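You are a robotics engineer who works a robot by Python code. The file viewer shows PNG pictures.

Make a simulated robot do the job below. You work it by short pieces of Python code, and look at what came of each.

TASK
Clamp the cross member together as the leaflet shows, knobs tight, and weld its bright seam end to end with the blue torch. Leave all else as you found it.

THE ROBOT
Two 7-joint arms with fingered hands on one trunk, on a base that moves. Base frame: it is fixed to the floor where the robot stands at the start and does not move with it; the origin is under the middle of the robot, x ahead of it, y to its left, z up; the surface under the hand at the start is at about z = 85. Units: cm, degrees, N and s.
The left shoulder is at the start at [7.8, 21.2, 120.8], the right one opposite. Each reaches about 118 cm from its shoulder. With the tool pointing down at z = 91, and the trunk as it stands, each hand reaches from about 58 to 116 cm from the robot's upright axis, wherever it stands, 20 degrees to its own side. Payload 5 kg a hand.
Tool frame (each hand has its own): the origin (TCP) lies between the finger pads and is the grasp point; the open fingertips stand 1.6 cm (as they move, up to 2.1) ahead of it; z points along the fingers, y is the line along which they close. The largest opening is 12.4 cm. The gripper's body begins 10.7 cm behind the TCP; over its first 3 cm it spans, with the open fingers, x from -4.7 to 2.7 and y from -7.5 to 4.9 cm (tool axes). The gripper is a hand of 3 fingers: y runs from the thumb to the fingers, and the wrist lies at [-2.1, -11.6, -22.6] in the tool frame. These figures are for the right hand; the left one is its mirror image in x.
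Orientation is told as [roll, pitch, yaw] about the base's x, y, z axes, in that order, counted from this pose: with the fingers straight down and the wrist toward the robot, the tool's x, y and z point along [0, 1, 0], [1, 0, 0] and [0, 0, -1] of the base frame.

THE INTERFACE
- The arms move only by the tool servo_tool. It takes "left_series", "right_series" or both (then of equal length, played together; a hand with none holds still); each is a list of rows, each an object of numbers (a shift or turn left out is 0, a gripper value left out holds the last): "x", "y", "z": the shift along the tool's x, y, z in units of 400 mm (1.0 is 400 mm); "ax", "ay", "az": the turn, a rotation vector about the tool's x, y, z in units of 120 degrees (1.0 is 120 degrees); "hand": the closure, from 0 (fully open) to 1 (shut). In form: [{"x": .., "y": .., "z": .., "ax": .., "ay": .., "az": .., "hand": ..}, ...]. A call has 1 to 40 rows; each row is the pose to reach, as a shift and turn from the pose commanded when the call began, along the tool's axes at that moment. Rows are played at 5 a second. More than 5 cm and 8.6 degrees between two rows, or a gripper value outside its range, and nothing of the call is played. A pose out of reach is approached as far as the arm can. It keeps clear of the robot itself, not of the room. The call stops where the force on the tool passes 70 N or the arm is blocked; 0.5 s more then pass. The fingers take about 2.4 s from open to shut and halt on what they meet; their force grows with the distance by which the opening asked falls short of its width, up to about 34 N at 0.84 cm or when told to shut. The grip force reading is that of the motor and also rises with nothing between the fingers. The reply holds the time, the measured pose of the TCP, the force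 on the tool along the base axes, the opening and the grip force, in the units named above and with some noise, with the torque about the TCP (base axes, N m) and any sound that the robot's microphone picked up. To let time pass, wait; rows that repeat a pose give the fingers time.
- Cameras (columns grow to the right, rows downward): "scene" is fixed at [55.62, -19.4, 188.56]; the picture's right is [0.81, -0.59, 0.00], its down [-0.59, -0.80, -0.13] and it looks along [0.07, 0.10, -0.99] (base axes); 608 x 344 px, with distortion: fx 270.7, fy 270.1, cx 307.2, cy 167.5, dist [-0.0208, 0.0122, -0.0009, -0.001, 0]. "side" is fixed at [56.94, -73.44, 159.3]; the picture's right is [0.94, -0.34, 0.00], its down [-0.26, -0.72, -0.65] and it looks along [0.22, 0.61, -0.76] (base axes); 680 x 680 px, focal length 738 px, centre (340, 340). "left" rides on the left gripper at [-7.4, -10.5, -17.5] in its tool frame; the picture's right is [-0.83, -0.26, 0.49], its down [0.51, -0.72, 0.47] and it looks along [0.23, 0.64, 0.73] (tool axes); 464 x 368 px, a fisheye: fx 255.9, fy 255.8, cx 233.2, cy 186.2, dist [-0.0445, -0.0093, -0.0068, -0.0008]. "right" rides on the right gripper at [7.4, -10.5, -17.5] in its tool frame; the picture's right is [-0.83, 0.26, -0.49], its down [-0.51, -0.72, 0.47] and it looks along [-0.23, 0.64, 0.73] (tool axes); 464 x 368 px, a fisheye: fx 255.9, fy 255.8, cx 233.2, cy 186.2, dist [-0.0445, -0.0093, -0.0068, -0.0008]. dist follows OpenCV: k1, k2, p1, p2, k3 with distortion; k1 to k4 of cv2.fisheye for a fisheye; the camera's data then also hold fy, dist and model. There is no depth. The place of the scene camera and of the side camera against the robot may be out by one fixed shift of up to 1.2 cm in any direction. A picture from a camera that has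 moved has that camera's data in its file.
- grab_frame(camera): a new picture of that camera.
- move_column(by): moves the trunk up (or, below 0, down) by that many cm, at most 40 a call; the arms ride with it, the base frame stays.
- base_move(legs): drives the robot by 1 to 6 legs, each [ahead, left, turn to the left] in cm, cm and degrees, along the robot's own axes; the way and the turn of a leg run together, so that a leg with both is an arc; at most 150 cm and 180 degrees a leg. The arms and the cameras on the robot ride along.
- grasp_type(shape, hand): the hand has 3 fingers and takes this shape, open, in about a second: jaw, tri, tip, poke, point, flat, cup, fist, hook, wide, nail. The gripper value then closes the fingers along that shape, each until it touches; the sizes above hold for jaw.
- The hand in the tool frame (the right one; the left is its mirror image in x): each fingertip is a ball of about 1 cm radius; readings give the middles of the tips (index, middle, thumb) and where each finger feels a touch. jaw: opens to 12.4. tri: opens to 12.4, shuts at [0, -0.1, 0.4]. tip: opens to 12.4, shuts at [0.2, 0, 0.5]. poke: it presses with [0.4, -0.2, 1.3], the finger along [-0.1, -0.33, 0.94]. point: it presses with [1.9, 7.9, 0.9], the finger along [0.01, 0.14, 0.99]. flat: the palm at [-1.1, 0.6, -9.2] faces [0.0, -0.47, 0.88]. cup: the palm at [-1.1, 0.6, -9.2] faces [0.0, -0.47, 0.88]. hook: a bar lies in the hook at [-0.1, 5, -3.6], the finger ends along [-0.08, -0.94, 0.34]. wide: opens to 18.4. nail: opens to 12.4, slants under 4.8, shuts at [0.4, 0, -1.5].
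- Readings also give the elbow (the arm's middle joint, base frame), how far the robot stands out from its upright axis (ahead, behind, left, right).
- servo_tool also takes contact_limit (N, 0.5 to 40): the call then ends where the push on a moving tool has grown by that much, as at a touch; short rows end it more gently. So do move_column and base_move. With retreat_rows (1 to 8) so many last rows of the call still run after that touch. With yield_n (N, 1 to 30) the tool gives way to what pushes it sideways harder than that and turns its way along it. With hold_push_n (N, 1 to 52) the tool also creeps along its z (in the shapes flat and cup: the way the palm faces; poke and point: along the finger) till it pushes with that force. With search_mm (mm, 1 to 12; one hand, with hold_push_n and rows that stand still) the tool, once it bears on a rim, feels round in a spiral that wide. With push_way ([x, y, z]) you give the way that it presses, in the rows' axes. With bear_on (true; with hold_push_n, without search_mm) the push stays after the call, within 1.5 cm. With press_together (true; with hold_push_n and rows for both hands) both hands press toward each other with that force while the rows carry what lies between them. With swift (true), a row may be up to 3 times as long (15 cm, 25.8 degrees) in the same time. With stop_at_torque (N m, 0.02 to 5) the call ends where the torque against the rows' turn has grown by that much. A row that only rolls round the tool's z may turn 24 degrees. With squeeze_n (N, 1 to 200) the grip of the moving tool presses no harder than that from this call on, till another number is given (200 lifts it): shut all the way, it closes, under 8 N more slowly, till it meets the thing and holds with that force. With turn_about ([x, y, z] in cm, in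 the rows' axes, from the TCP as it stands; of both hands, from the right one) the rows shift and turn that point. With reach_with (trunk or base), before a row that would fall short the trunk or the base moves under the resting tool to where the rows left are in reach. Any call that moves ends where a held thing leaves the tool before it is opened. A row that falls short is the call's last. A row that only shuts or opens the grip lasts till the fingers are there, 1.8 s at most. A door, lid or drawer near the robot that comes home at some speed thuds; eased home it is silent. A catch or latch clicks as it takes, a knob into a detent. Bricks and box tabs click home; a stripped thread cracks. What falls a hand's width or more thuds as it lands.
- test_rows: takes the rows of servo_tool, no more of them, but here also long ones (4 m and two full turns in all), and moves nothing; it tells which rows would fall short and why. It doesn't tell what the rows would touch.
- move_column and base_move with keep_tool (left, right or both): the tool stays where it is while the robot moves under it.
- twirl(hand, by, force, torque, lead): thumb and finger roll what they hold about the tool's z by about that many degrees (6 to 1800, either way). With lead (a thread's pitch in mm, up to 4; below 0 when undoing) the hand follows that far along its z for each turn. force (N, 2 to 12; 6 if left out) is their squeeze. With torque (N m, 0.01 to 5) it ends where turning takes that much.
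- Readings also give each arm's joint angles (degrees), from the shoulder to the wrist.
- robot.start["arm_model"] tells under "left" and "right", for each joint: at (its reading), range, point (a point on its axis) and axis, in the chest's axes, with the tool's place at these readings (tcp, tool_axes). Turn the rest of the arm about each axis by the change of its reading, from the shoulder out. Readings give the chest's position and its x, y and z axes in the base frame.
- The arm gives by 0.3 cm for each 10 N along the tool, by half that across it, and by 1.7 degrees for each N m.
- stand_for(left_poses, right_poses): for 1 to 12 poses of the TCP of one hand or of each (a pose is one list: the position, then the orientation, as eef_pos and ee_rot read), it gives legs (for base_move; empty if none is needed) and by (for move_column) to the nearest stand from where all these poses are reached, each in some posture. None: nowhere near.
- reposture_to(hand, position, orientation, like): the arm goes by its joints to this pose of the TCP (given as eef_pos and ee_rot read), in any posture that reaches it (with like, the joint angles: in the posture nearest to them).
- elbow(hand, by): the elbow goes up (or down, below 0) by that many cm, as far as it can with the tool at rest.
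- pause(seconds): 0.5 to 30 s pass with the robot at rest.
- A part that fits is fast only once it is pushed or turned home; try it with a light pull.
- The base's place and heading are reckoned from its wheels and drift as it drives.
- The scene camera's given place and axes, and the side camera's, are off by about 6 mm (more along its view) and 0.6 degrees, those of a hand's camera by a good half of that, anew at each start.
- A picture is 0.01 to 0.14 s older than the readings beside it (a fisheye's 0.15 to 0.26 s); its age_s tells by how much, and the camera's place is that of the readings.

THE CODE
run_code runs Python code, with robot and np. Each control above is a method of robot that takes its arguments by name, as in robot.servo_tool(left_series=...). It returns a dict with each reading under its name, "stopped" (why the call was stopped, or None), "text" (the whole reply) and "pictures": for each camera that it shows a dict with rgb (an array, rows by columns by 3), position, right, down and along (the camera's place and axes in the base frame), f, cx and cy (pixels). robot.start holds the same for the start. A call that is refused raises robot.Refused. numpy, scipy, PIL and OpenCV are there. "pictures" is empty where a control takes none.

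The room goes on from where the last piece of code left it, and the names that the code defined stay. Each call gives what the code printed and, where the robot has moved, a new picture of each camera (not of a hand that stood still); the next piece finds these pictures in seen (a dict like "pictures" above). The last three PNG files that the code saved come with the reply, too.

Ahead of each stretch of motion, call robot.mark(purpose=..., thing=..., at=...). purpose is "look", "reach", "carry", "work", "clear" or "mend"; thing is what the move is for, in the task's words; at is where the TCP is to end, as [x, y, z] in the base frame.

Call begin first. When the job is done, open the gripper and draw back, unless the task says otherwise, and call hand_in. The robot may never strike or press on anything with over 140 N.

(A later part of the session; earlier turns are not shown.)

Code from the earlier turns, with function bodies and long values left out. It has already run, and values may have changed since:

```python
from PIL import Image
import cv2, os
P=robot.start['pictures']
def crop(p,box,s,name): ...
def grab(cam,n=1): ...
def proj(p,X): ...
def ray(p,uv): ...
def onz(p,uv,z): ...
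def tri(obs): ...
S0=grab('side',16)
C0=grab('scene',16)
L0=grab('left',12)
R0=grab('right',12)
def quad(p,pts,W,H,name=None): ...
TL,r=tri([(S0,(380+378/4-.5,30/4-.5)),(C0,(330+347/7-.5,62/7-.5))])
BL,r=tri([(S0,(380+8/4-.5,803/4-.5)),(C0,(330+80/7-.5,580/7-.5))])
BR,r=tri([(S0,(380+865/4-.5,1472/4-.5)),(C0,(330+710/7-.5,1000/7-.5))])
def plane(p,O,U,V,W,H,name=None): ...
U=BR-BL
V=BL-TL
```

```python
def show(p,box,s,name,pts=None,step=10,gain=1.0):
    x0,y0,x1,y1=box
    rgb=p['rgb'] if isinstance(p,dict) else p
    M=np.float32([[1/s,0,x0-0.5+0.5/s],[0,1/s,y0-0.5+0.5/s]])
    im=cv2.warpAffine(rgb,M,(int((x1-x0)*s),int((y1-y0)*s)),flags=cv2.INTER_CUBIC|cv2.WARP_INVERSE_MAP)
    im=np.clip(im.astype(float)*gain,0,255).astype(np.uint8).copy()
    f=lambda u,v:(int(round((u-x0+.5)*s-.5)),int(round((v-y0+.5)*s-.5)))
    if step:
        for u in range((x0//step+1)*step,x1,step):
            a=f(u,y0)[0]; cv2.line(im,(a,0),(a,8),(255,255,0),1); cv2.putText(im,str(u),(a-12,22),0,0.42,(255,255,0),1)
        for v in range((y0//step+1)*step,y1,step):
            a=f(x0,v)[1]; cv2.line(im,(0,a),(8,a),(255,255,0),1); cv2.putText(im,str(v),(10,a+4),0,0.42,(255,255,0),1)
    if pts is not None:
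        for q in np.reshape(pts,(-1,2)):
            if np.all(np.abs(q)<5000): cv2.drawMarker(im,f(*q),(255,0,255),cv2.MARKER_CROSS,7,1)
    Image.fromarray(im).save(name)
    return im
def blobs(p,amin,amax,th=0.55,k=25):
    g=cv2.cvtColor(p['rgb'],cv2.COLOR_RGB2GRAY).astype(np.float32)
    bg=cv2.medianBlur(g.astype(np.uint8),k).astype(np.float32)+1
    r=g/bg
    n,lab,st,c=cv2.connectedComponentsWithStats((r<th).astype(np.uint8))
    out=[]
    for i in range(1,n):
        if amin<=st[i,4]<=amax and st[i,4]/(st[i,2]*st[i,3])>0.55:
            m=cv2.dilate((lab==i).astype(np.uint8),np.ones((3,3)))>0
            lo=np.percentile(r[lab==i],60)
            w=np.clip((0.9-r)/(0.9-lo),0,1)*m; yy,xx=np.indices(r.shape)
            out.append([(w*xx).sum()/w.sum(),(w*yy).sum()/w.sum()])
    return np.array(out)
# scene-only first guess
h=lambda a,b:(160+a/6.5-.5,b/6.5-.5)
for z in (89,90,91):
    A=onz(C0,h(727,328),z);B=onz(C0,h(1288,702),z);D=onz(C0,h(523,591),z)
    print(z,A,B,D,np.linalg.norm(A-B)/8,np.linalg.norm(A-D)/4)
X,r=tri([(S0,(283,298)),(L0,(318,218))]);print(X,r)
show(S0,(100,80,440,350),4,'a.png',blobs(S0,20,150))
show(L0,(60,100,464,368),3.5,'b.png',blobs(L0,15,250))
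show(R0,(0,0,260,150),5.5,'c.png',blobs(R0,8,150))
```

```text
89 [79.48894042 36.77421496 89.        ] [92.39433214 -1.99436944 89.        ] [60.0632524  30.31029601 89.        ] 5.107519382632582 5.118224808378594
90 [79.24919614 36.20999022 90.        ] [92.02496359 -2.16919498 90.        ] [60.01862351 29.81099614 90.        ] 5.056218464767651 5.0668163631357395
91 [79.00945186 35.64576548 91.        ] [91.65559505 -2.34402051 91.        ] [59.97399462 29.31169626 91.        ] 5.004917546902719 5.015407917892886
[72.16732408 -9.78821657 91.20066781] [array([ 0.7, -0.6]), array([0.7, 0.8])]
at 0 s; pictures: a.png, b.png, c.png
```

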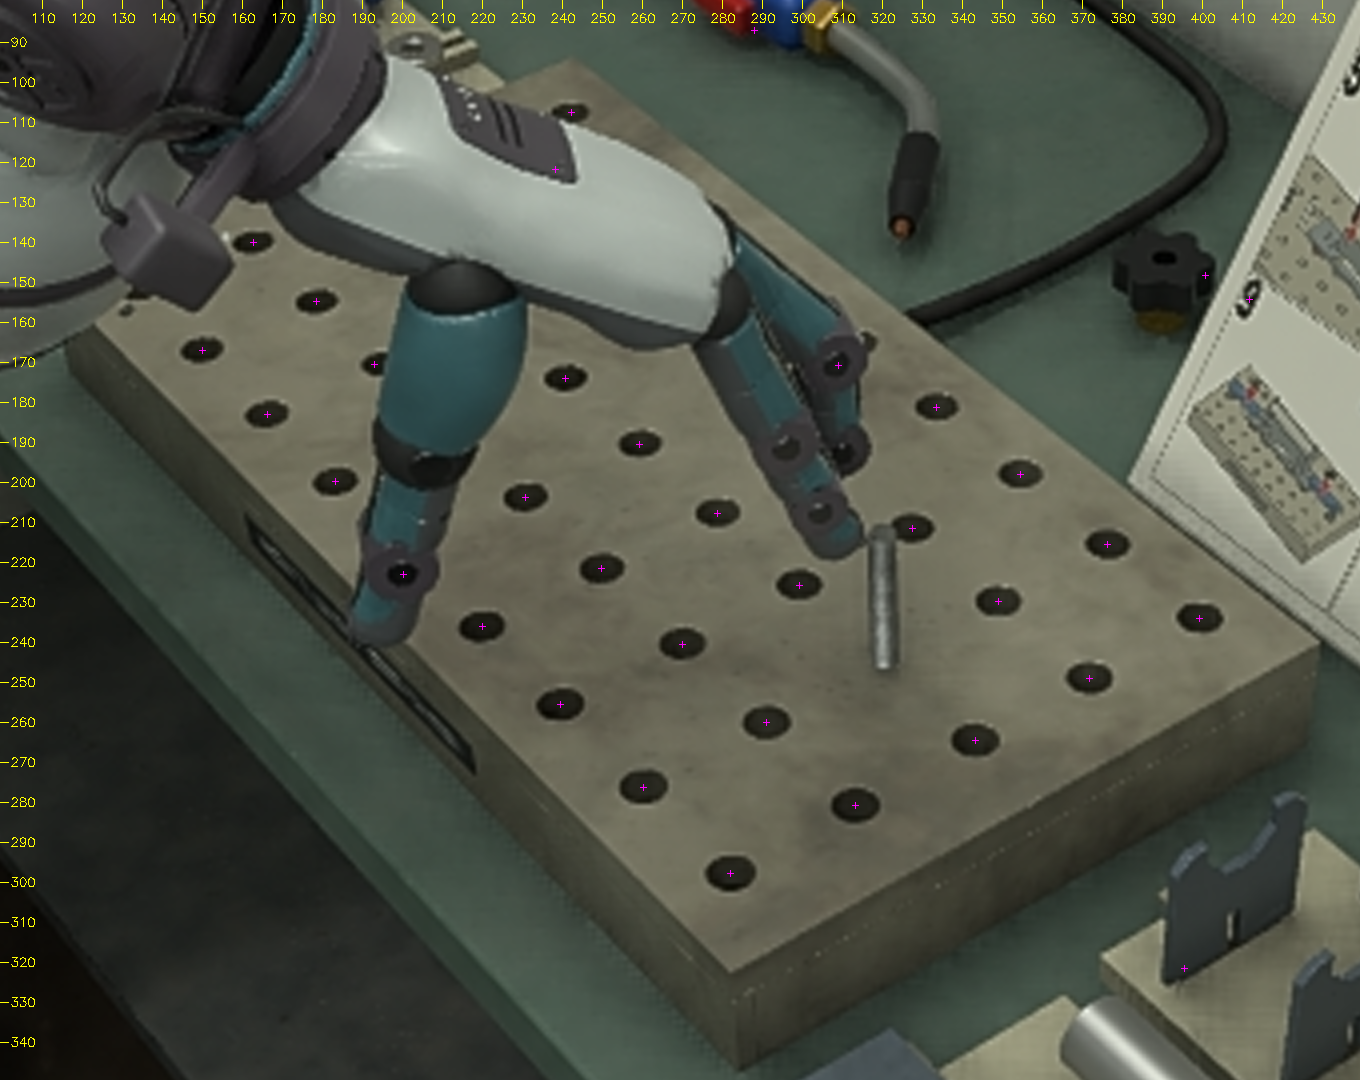

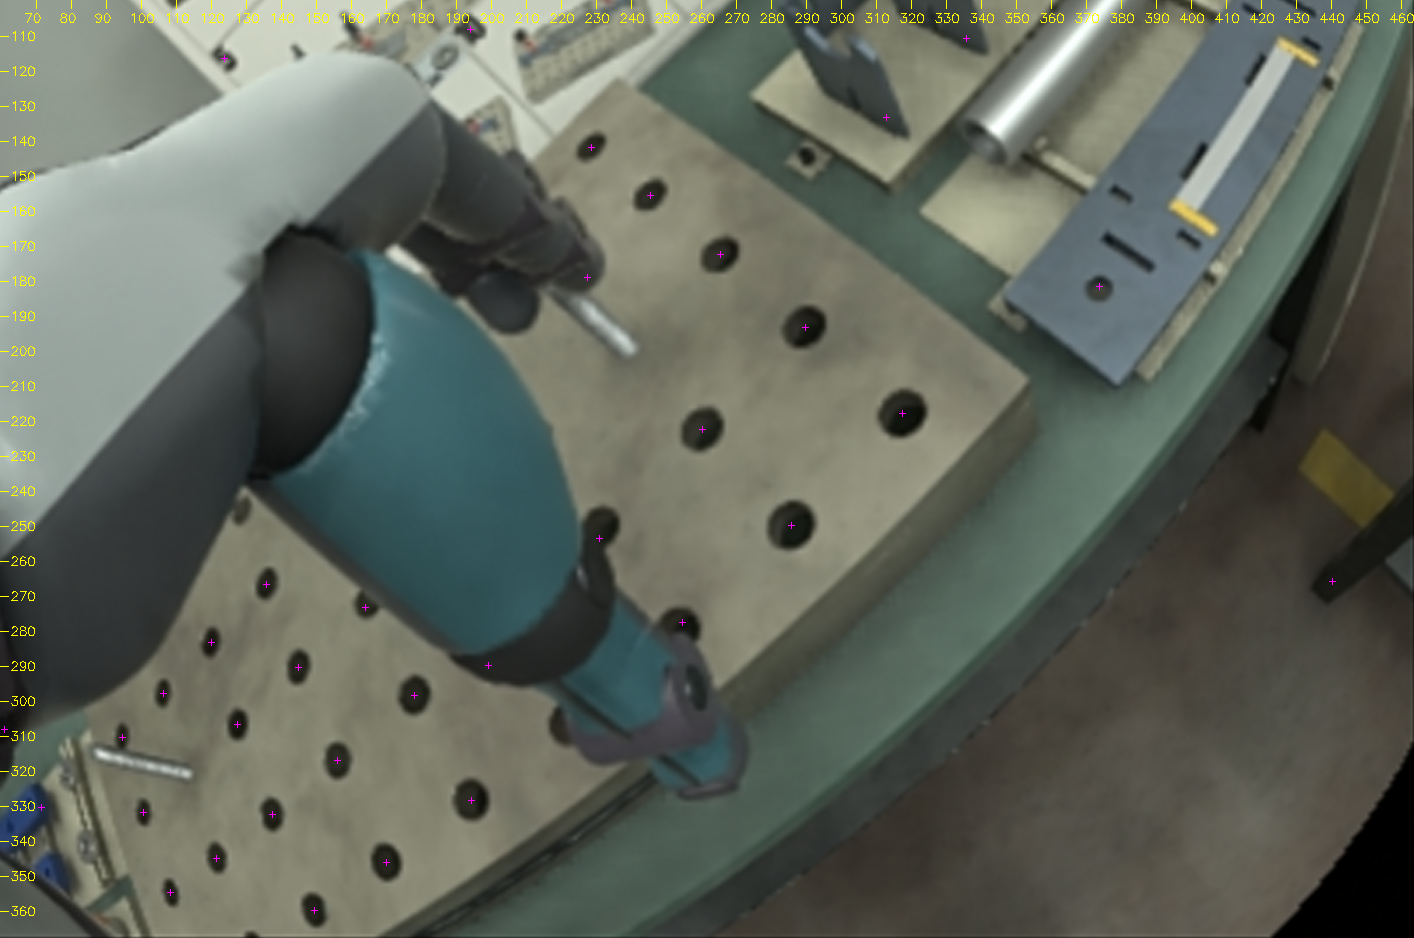

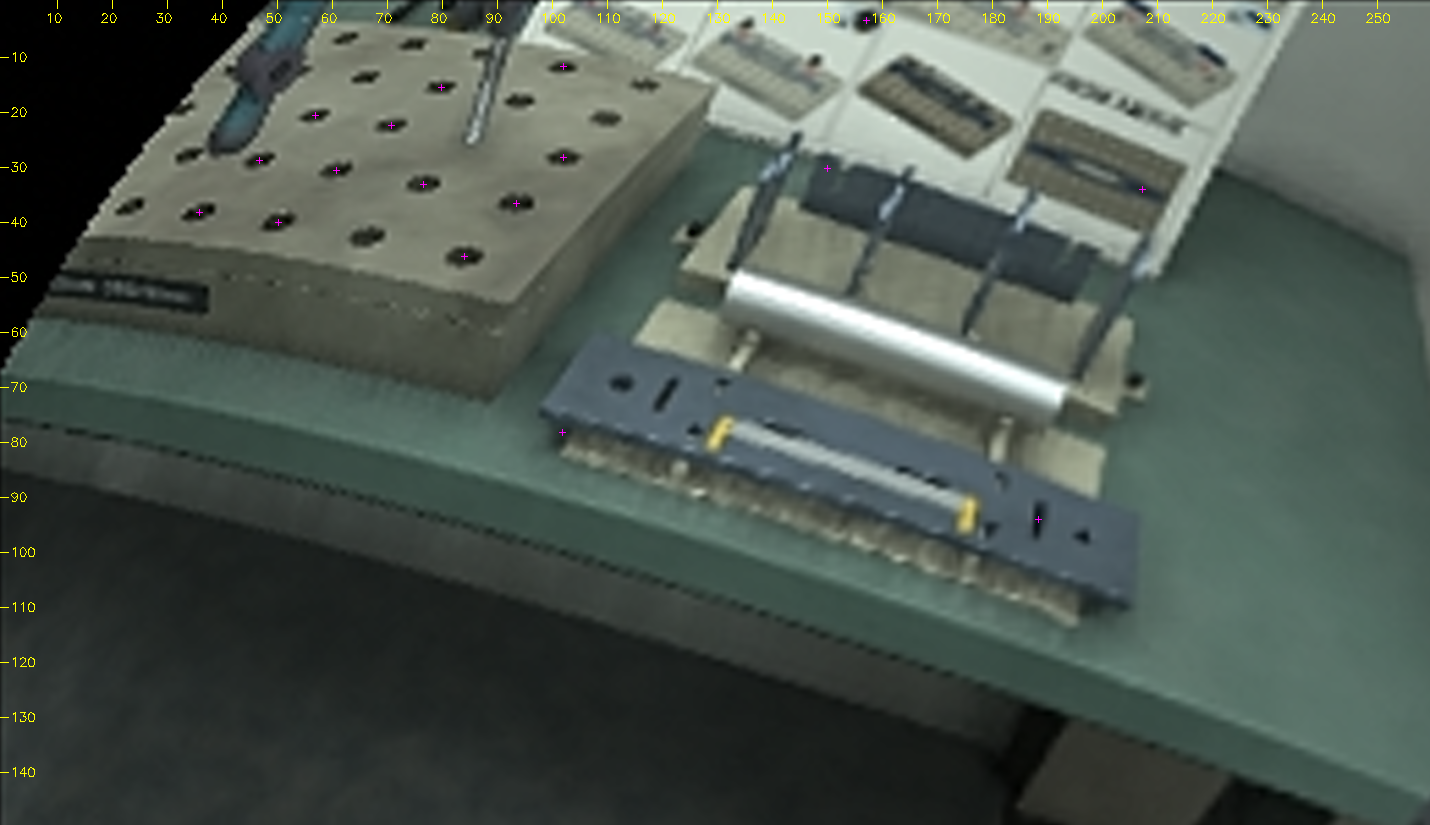

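```python
from scipy.spatial.transform import Rotation as Rot
from scipy.optimize import least_squares
np.set_printoptions(precision=2,suppress=True,linewidth=150)
GRID=np.array([[5*i,5*j,0] for i in range(-4,5) for j in range(-2,3) if not(j==0 and abs(i)==3)],float)
def Fmat(yaw): # columns a (right), b (away), z ; yaw = heading of b
    c,s=np.cos(np.radians(yaw)),np.sin(np.radians(yaw))
    return np.array([[s,c,0],[-c,s,0],[0,0,1]])
FO=np.array([75.8,13.5,91.0]); FY=18.4
def toF(p,FO,FY):
    R=Fmat(FY); q=dict(p); q['position']=R.T@(p['position']-FO)
    for k in('right','down','along'): q[k]=R.T@p[k]
    return q
def pert(p,x):
    q=dict(p); q['position']=p['position']+x[:3]; R=Rot.from_rotvec(np.radians(x[3:6])).as_matrix()
    for k in('right','down','along'): q[k]=R@p[k]
    return q
def ortho(p):
    M=np.stack([p['right'],p['down'],p['along']]); u,s,v=np.linalg.svd(M); M=u@v
    q=dict(p); q['right'],q['down'],q['along']=M; return q
def pnp(q,B,G=GRID,gates=(9,5,2,1.0,0.7),pr=(3,3),verbose=True):
    q=ortho(q); x=np.zeros(6)
    for gate in gates:
        uv=proj(pert(q,x),G); d=np.linalg.norm(uv[:,None]-B[None],axis=2); j=d.argmin(1); ok=d.min(1)<gate
        f=lambda x:np.r_[(proj(pert(q,x),G[ok])-B[j[ok]]).ravel()/0.2,x[:3]/pr[0],x[3:]/pr[1]]
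        s=least_squares(f,x,loss='soft_l1'); x=s.x
    res=proj(pert(q,x),G[ok])-B[j[ok]]
    if verbose: print('n',ok.sum(),'rms',res.std().round(2),'x',x)
    o=pert(q,x); o['obs']=(G[ok],B[j[ok]]); return o
def fixpose(p,q):
    p=ortho(p)
    Mp=np.stack([p['right'],p['down'],p['along']],1);Mq=np.stack([q['right'],q['down'],q['along']],1)
    R=Mp@Mq.T; O=p['position']-R@q['position']
    return O,np.degrees(np.arctan2(R[1,1],R[0,1])),np.degrees(R[:2,2])
Cq=pnp(toF(C0,FO,FY),blobs(C0,4,40,k=15),gates=(5,3,1.5,0.7));print(fixpose(C0,Cq))
Sq=pnp(toF(S0,FO+[1,0,0],FY),blobs(S0,20,150));print(fixpose(S0,Sq))
Lq=pnp(toF(L0,FO+[1,0,0],FY),blobs(L0,15,250));print(fixpose(L0,Lq))
Rq=pnp(toF(R0,FO+[1,0,0],FY),blobs(R0,3,150,th=0.7),gates=(5,3,1.5,0.7));print(fixpose(R0,Rq))
def top(q,a0,a1,b0,b1,z,s,name,gain=1.0,pts=None):
    W=int((a1-a0)*s);H=int((b1-b0)*s)
    im=plane(q,np.array([a0,b1,z]),np.array([a1-a0,0,0]),np.array([0,b0-b1,0]),W,H)
    im=np.clip(im.astype(float)*gain,0,255).astype(np.uint8).copy()
    st=1 if s>=35 else (2 if s>=18 else 5)
    for a in range(int(np.ceil(a0/st))*st,int(a1)+1,st):
        u=int((a-a0)*s); cv2.line(im,(u,0),(u,8),(255,255,0),1); cv2.putText(im,str(a),(u-8,22),0,0.42,(255,255,0),1)
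    for b in range(int(np.ceil(b0/st))*st,int(b1)+1,st):
        v=int((b1-b)*s); cv2.line(im,(0,v),(8,v),(255,255,0),1); cv2.putText(im,str(b),(10,v+4),0,0.42,(255,255,0),1)
    if pts is not None:
        for t in pts: cv2.drawMarker(im,(int((t[0]-a0)*s),int((b1-t[1])*s)),(255,0,255),cv2.MARKER_CROSS,9,1)
    if name: Image.fromarray(im).save(name)
    return im
top(Cq,-80,80,-30,45,-6,11,'a.png',1.2);
```

```text
n 34 rms 0.06 x [-0.38  0.01  0.02 -0.03 -0.13 -0.13]
(array([75.81, 13.4 , 91.05]), np.float64(18.53183765792959), array([ 0.01, -0.13]))
n 1 rms 0.0 x [ 0.08  0.01 -0.09 -0.07 -0.24 -0.09]
(array([76.61, 13.9 , 91.47]), np.float64(18.48954296220379), array([ 0.01, -0.25]))
numpy/_core/_methods.py:222: RuntimeWarning: Degrees of freedom <= 0 for slice
  ret = _var(a, axis=axis, dtype=dtype, out=out, ddof=ddof,
numpy/_core/_methods.py:180: RuntimeWarning: invalid value encountered in divide
  arrmean = um.true_divide(arrmean, div, out=arrmean,
numpy/_core/_methods.py:214: RuntimeWarning: invalid value encountered in scalar divide
  ret = ret.dtype.type(ret / rcount)
n 0 rms nan x [0. 0. 0. 0. 0. 0.]
(array([76.8, 13.5, 91. ]), np.float64(18.400000000000027), array([ 0., -0.]))
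n 20 rms 0.06 x [-0.13  1.29  1.33 -0.19 -0.01  0.5 ]
(array([76.19, 12.65, 89.87]), np.float64(17.89576751623508), array([-0.18, -0.07]))
at 0 s; pictures: a.png
```

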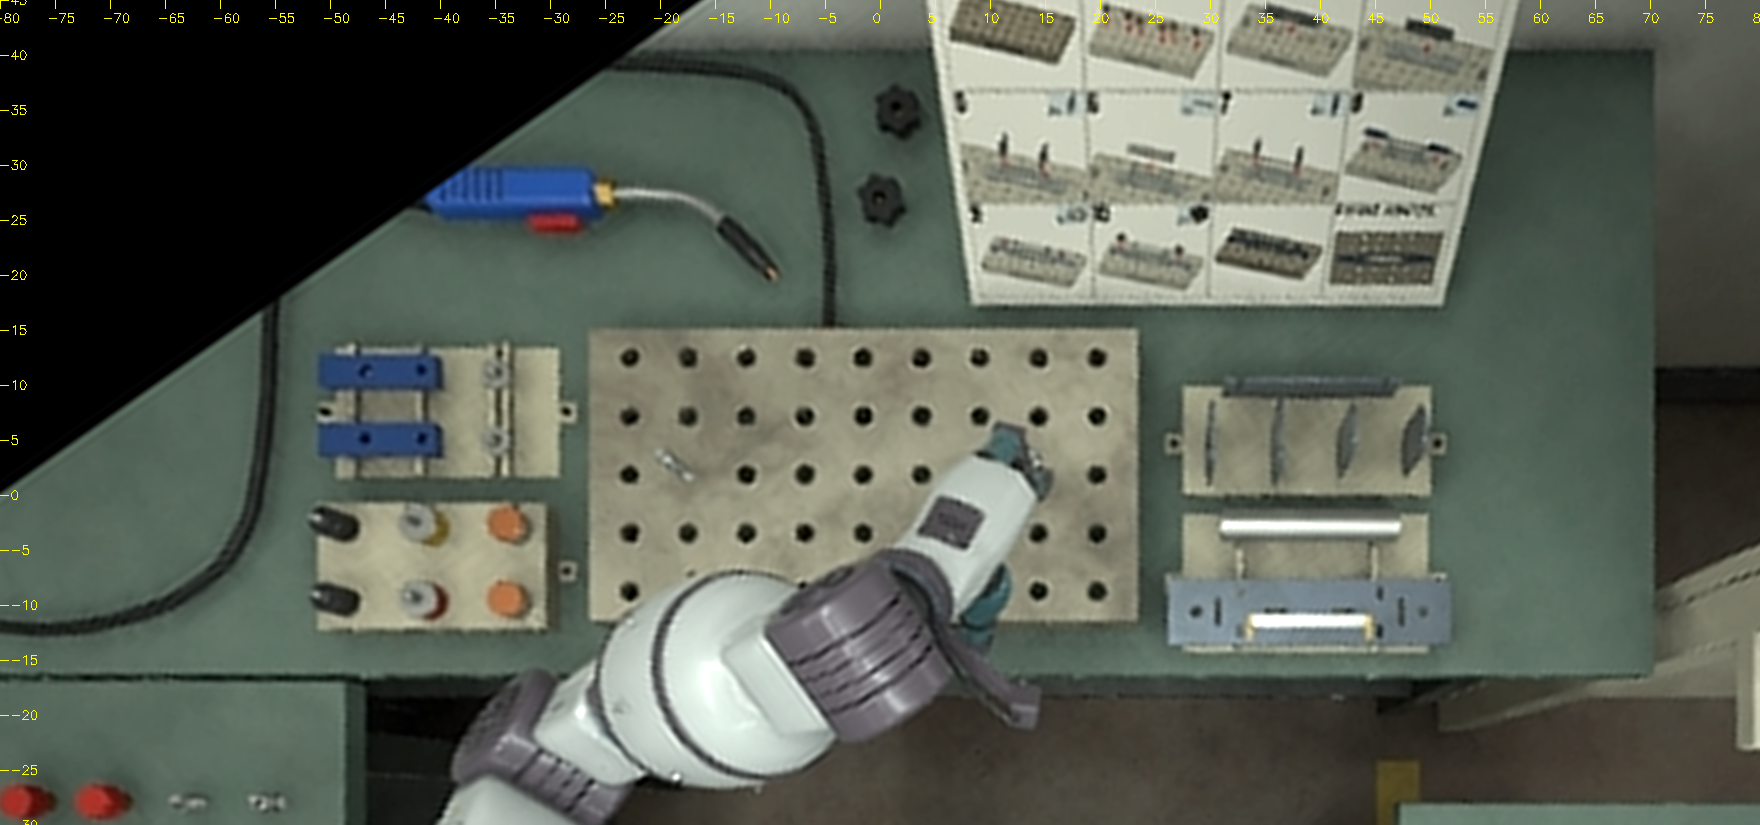

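```python
FO=np.array([76.1,12.7,90.0]); FY=18.0
Sq=pnp(toF(S0,FO,FY),blobs(S0,20,150),gates=(12,5,2,1,.7));print(fixpose(S0,Sq))
Lq=pnp(toF(L0,FO,FY),blobs(L0,15,250));print(fixpose(L0,Lq))
for q in (Cq,Sq,Lq,Rq): print(q['position'])
show(C0,(170,10,270,100),14,'a.png',step=5)
show(L0,(260,30,464,220),7,'b.png',step=10)
show(S0,(150,20,420,180),6,'c.png',step=10,gain=1.3)
```

```text
n 27 rms 0.06 x [ 0.23  0.04 -0.4   0.11 -0.08 -0.33]
(array([75.34, 13.06, 90.41]), np.float64(18.32706202827395), array([ 0.13, -0.04]))
n 22 rms 0.06 x [-0.3  -0.25  0.5  -0.07  0.15  0.18]
(array([76.55, 12.39, 89.48]), np.float64(17.81639030361205), array([-0.12,  0.12]))
[ 24.47 -29.52  97.58]
[ 76.24 -44.8   68.9 ]
[ 16.6  -21.78  26.01]
[ 38.59 -56.14  30.51]
at 0 s; pictures: a.png, b.png, c.png
```

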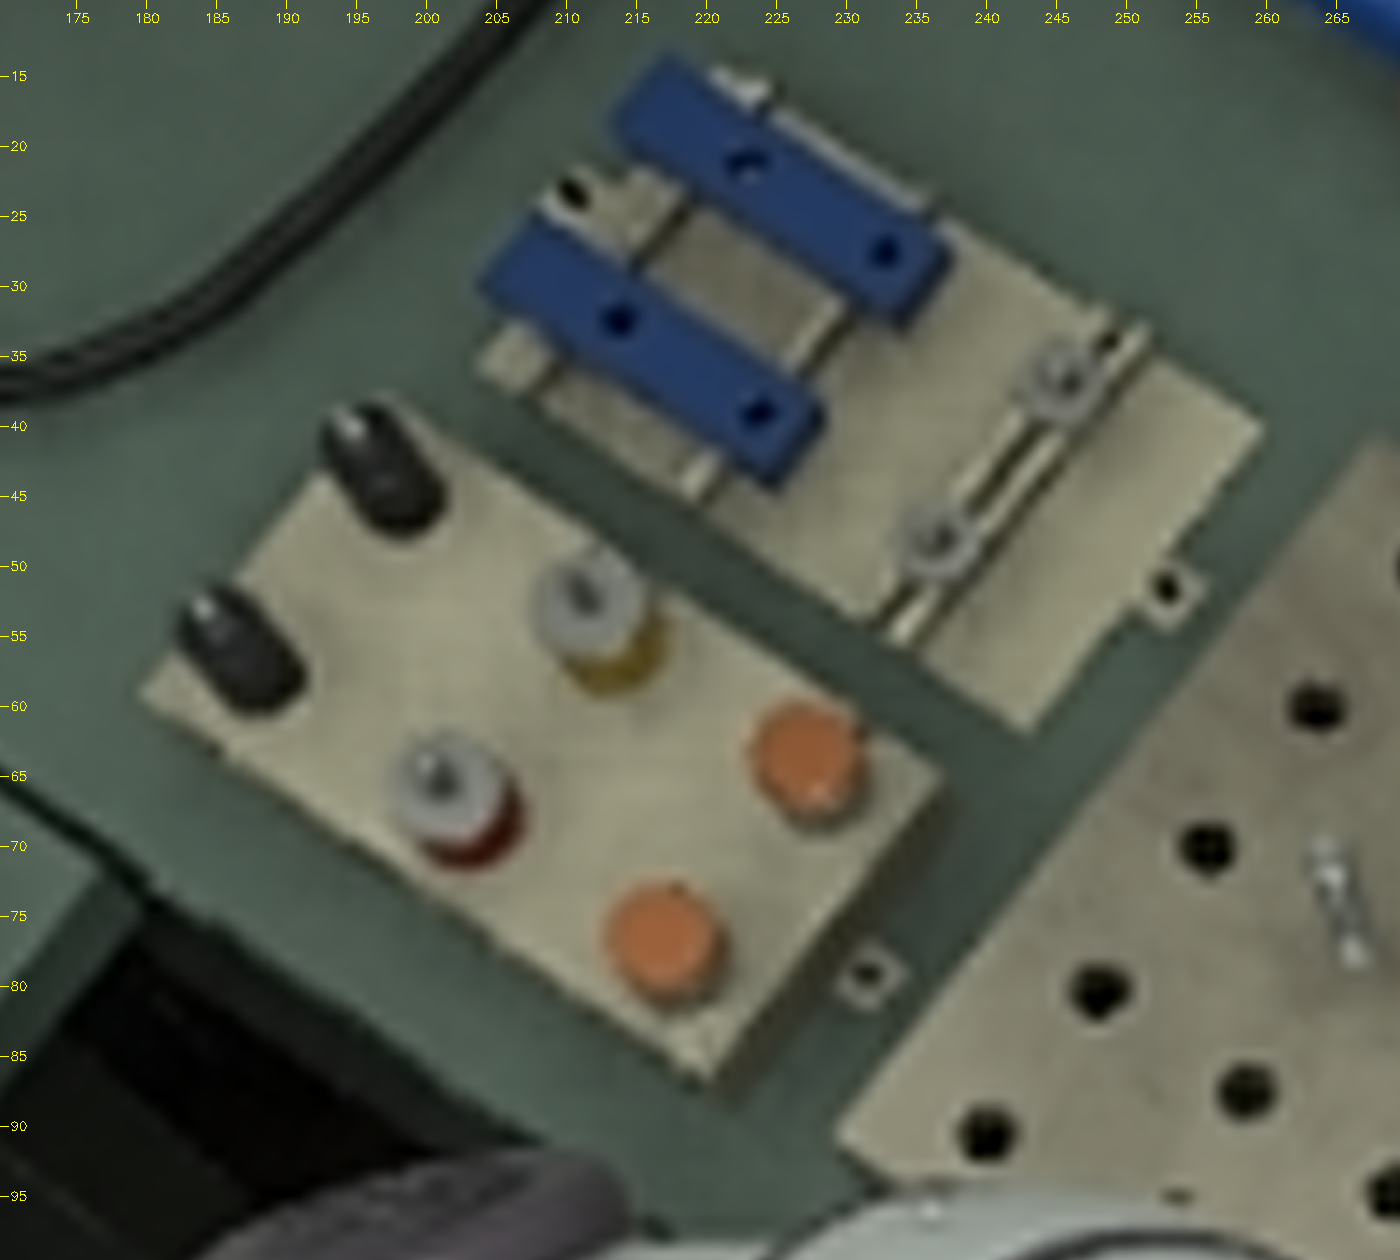

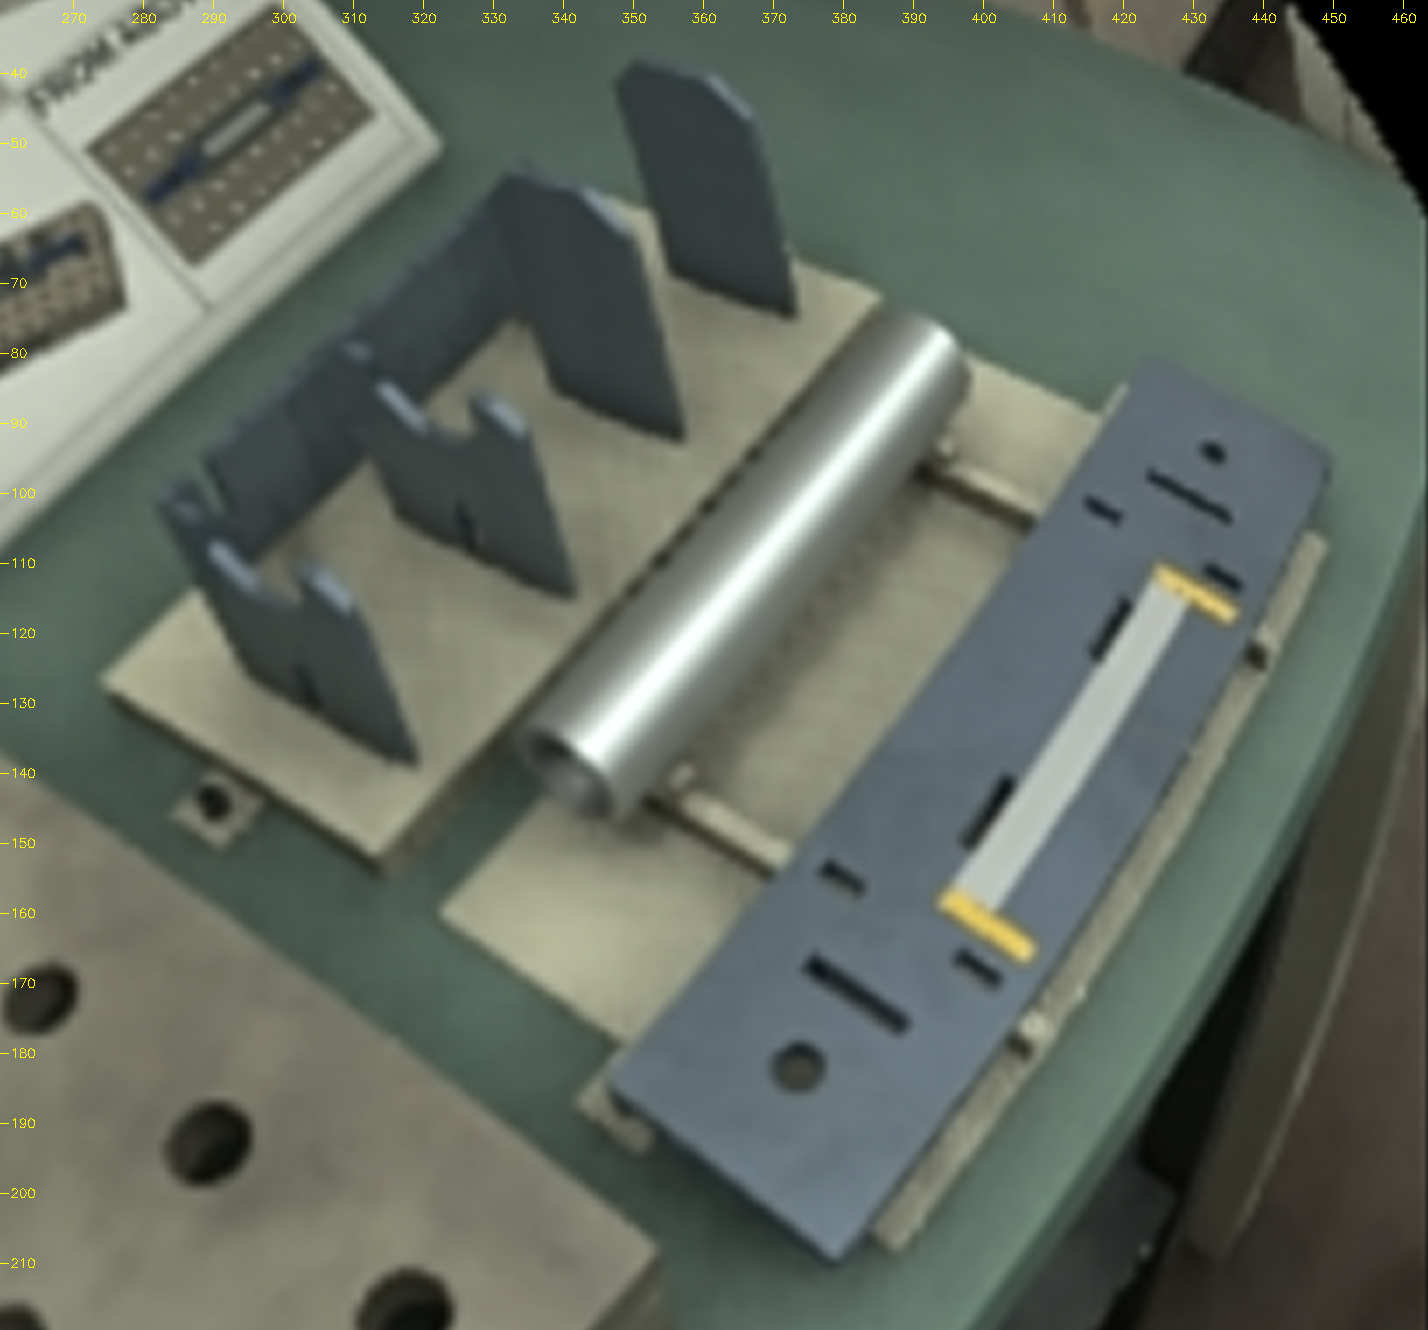

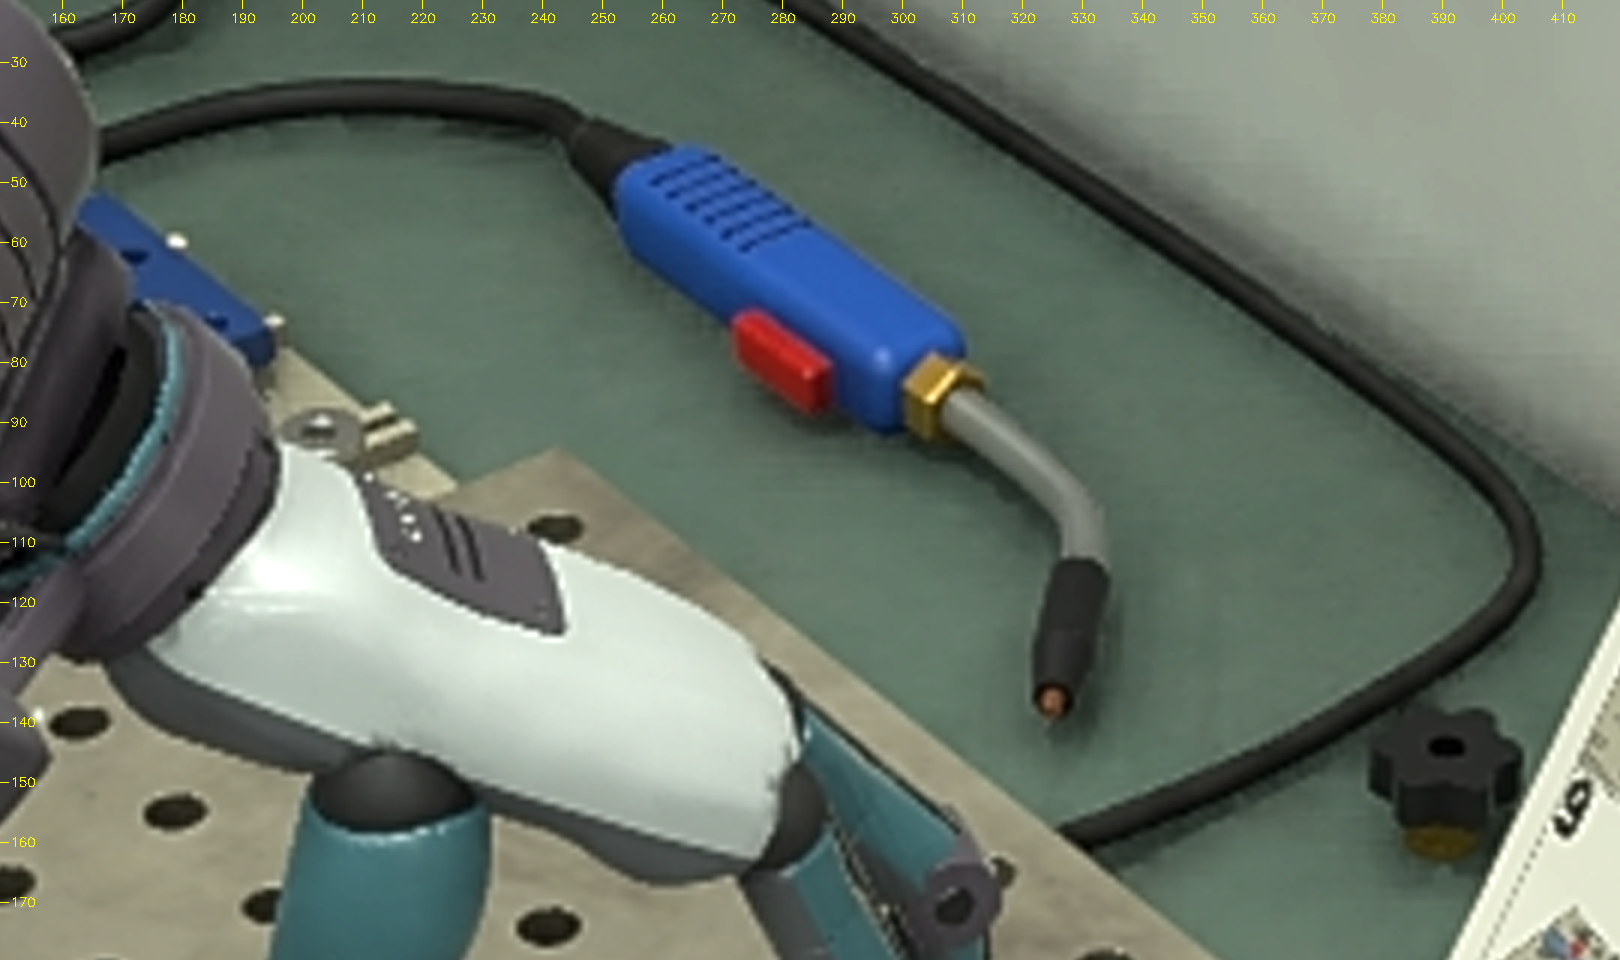

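```python
s_=lambda a,b:(270+a/4.5-.5,260+b/4.5-.5)
l_=lambda a,b:(260+a/7-.5,30+b/7-.5)
def T(n,*obs):
    X,r=tri(obs); print(n,X,r); return X
T('holeL',(Sq,s_(209,448)),(Lq,l_(798,1067)))
T('holeR',(Sq,s_(693,943)),(Lq,l_(1213,452)))
T('plate FL',(Sq,s_(74,446)),(Lq,l_(836,1258)))
T('plate BL',(Sq,s_(238,348)),(Lq,l_(610,1083)))
T('plate BR',(Sq,s_(847,952)),(Lq,l_(1152,358)))
T('plate FR',(Sq,s_(673,1075)),(Lq,l_(1332,455)))
T('rack FL',(Sq,s_(472,266)),(Lq,l_(382,858)))
T('rack BL',(Sq,s_(712,121)),(Lq,l_(102,680)))
T('rack FR',(Sq,s_(1012,760)),(Lq,l_(882,297)))
T('sad1 foot',(Sq,s_(545,297)),(Lq,l_(418,767)))
T('sad2 foot',(Sq,s_(680,420)),(Lq,l_(575,600)))
T('end1 foot',(Sq,s_(840,535)),(Lq,l_(685,442)))
T('end2 foot',(Sq,s_(993,671)),(Lq,l_(797,318)))
T('tray BL',(Sq,s_(437,311)),(Lq,l_(440,912)))
T('stud foot',(Sq,(320.3,245)),(Lq,(239.5,199.5)))
show(S0,(370,265,560,435),8.5,'a.png',gain=1.5)
top(Sq,24,52,-14,12,-3.2,55,'b.png',1.3);
top(Lq,24,52,-14,12,-3.2,55,'c.png',1.1);
```

```text
holeL [ 28.66 -11.14  -3.19] [array([ 0.1, -0.1]), array([0.1, 0.1])]
holeR [ 48.68 -11.14  -3.17] [array([ 0.1, -0.1]), array([0.1, 0.1])]
plate FL [ 26.23 -14.02  -3.28] [array([ 0.1, -0.1]), array([0.1, 0.1])]
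plate BL [26.23 -8.34 -3.21] [array([-0.3,  0.3]), array([-0.3, -0.3])]
plate BR [51.17 -8.32 -3.3 ] [array([-0.3,  0.3]), array([-0.2, -0.2])]
plate FR [ 51.07 -14.    -3.19] [array([-0.1,  0.1]), array([-0.1, -0.1])]
rack FL [27.54 -0.68 -3.78] [array([-0.2,  0.2]), array([-0.2, -0.2])]
rack BL [27.53  8.89 -3.68] [array([-0. ,  0.1]), array([-0.1, -0. ])]
rack FR [49.48 -0.56 -3.88] [array([ 0.1, -0.1]), array([0.1, 0.1])]
sad1 foot [29.79  0.23 -3.76] [array([-0.1,  0.1]), array([-0.1, -0. ])]
sad2 foot [35.63  0.27 -3.84] [array([-0.,  0.]), array([-0., -0.])]
end1 foot [41.42  0.96 -3.77] [array([ 0., -0.]), array([0., 0.])]
end2 foot [47.23  0.98 -3.76] [array([-0. ,  0.1]), array([-0., -0.])]
tray BL [27.62 -2.04 -4.77] [array([-0.2,  0.2]), array([-0.2, -0.1])]
stud foot [15.   -0.09 -0.03] [array([-0.1,  0.2]), array([-0.2, -0.1])]
at 0 s; pictures: a.png, b.png, c.png
```

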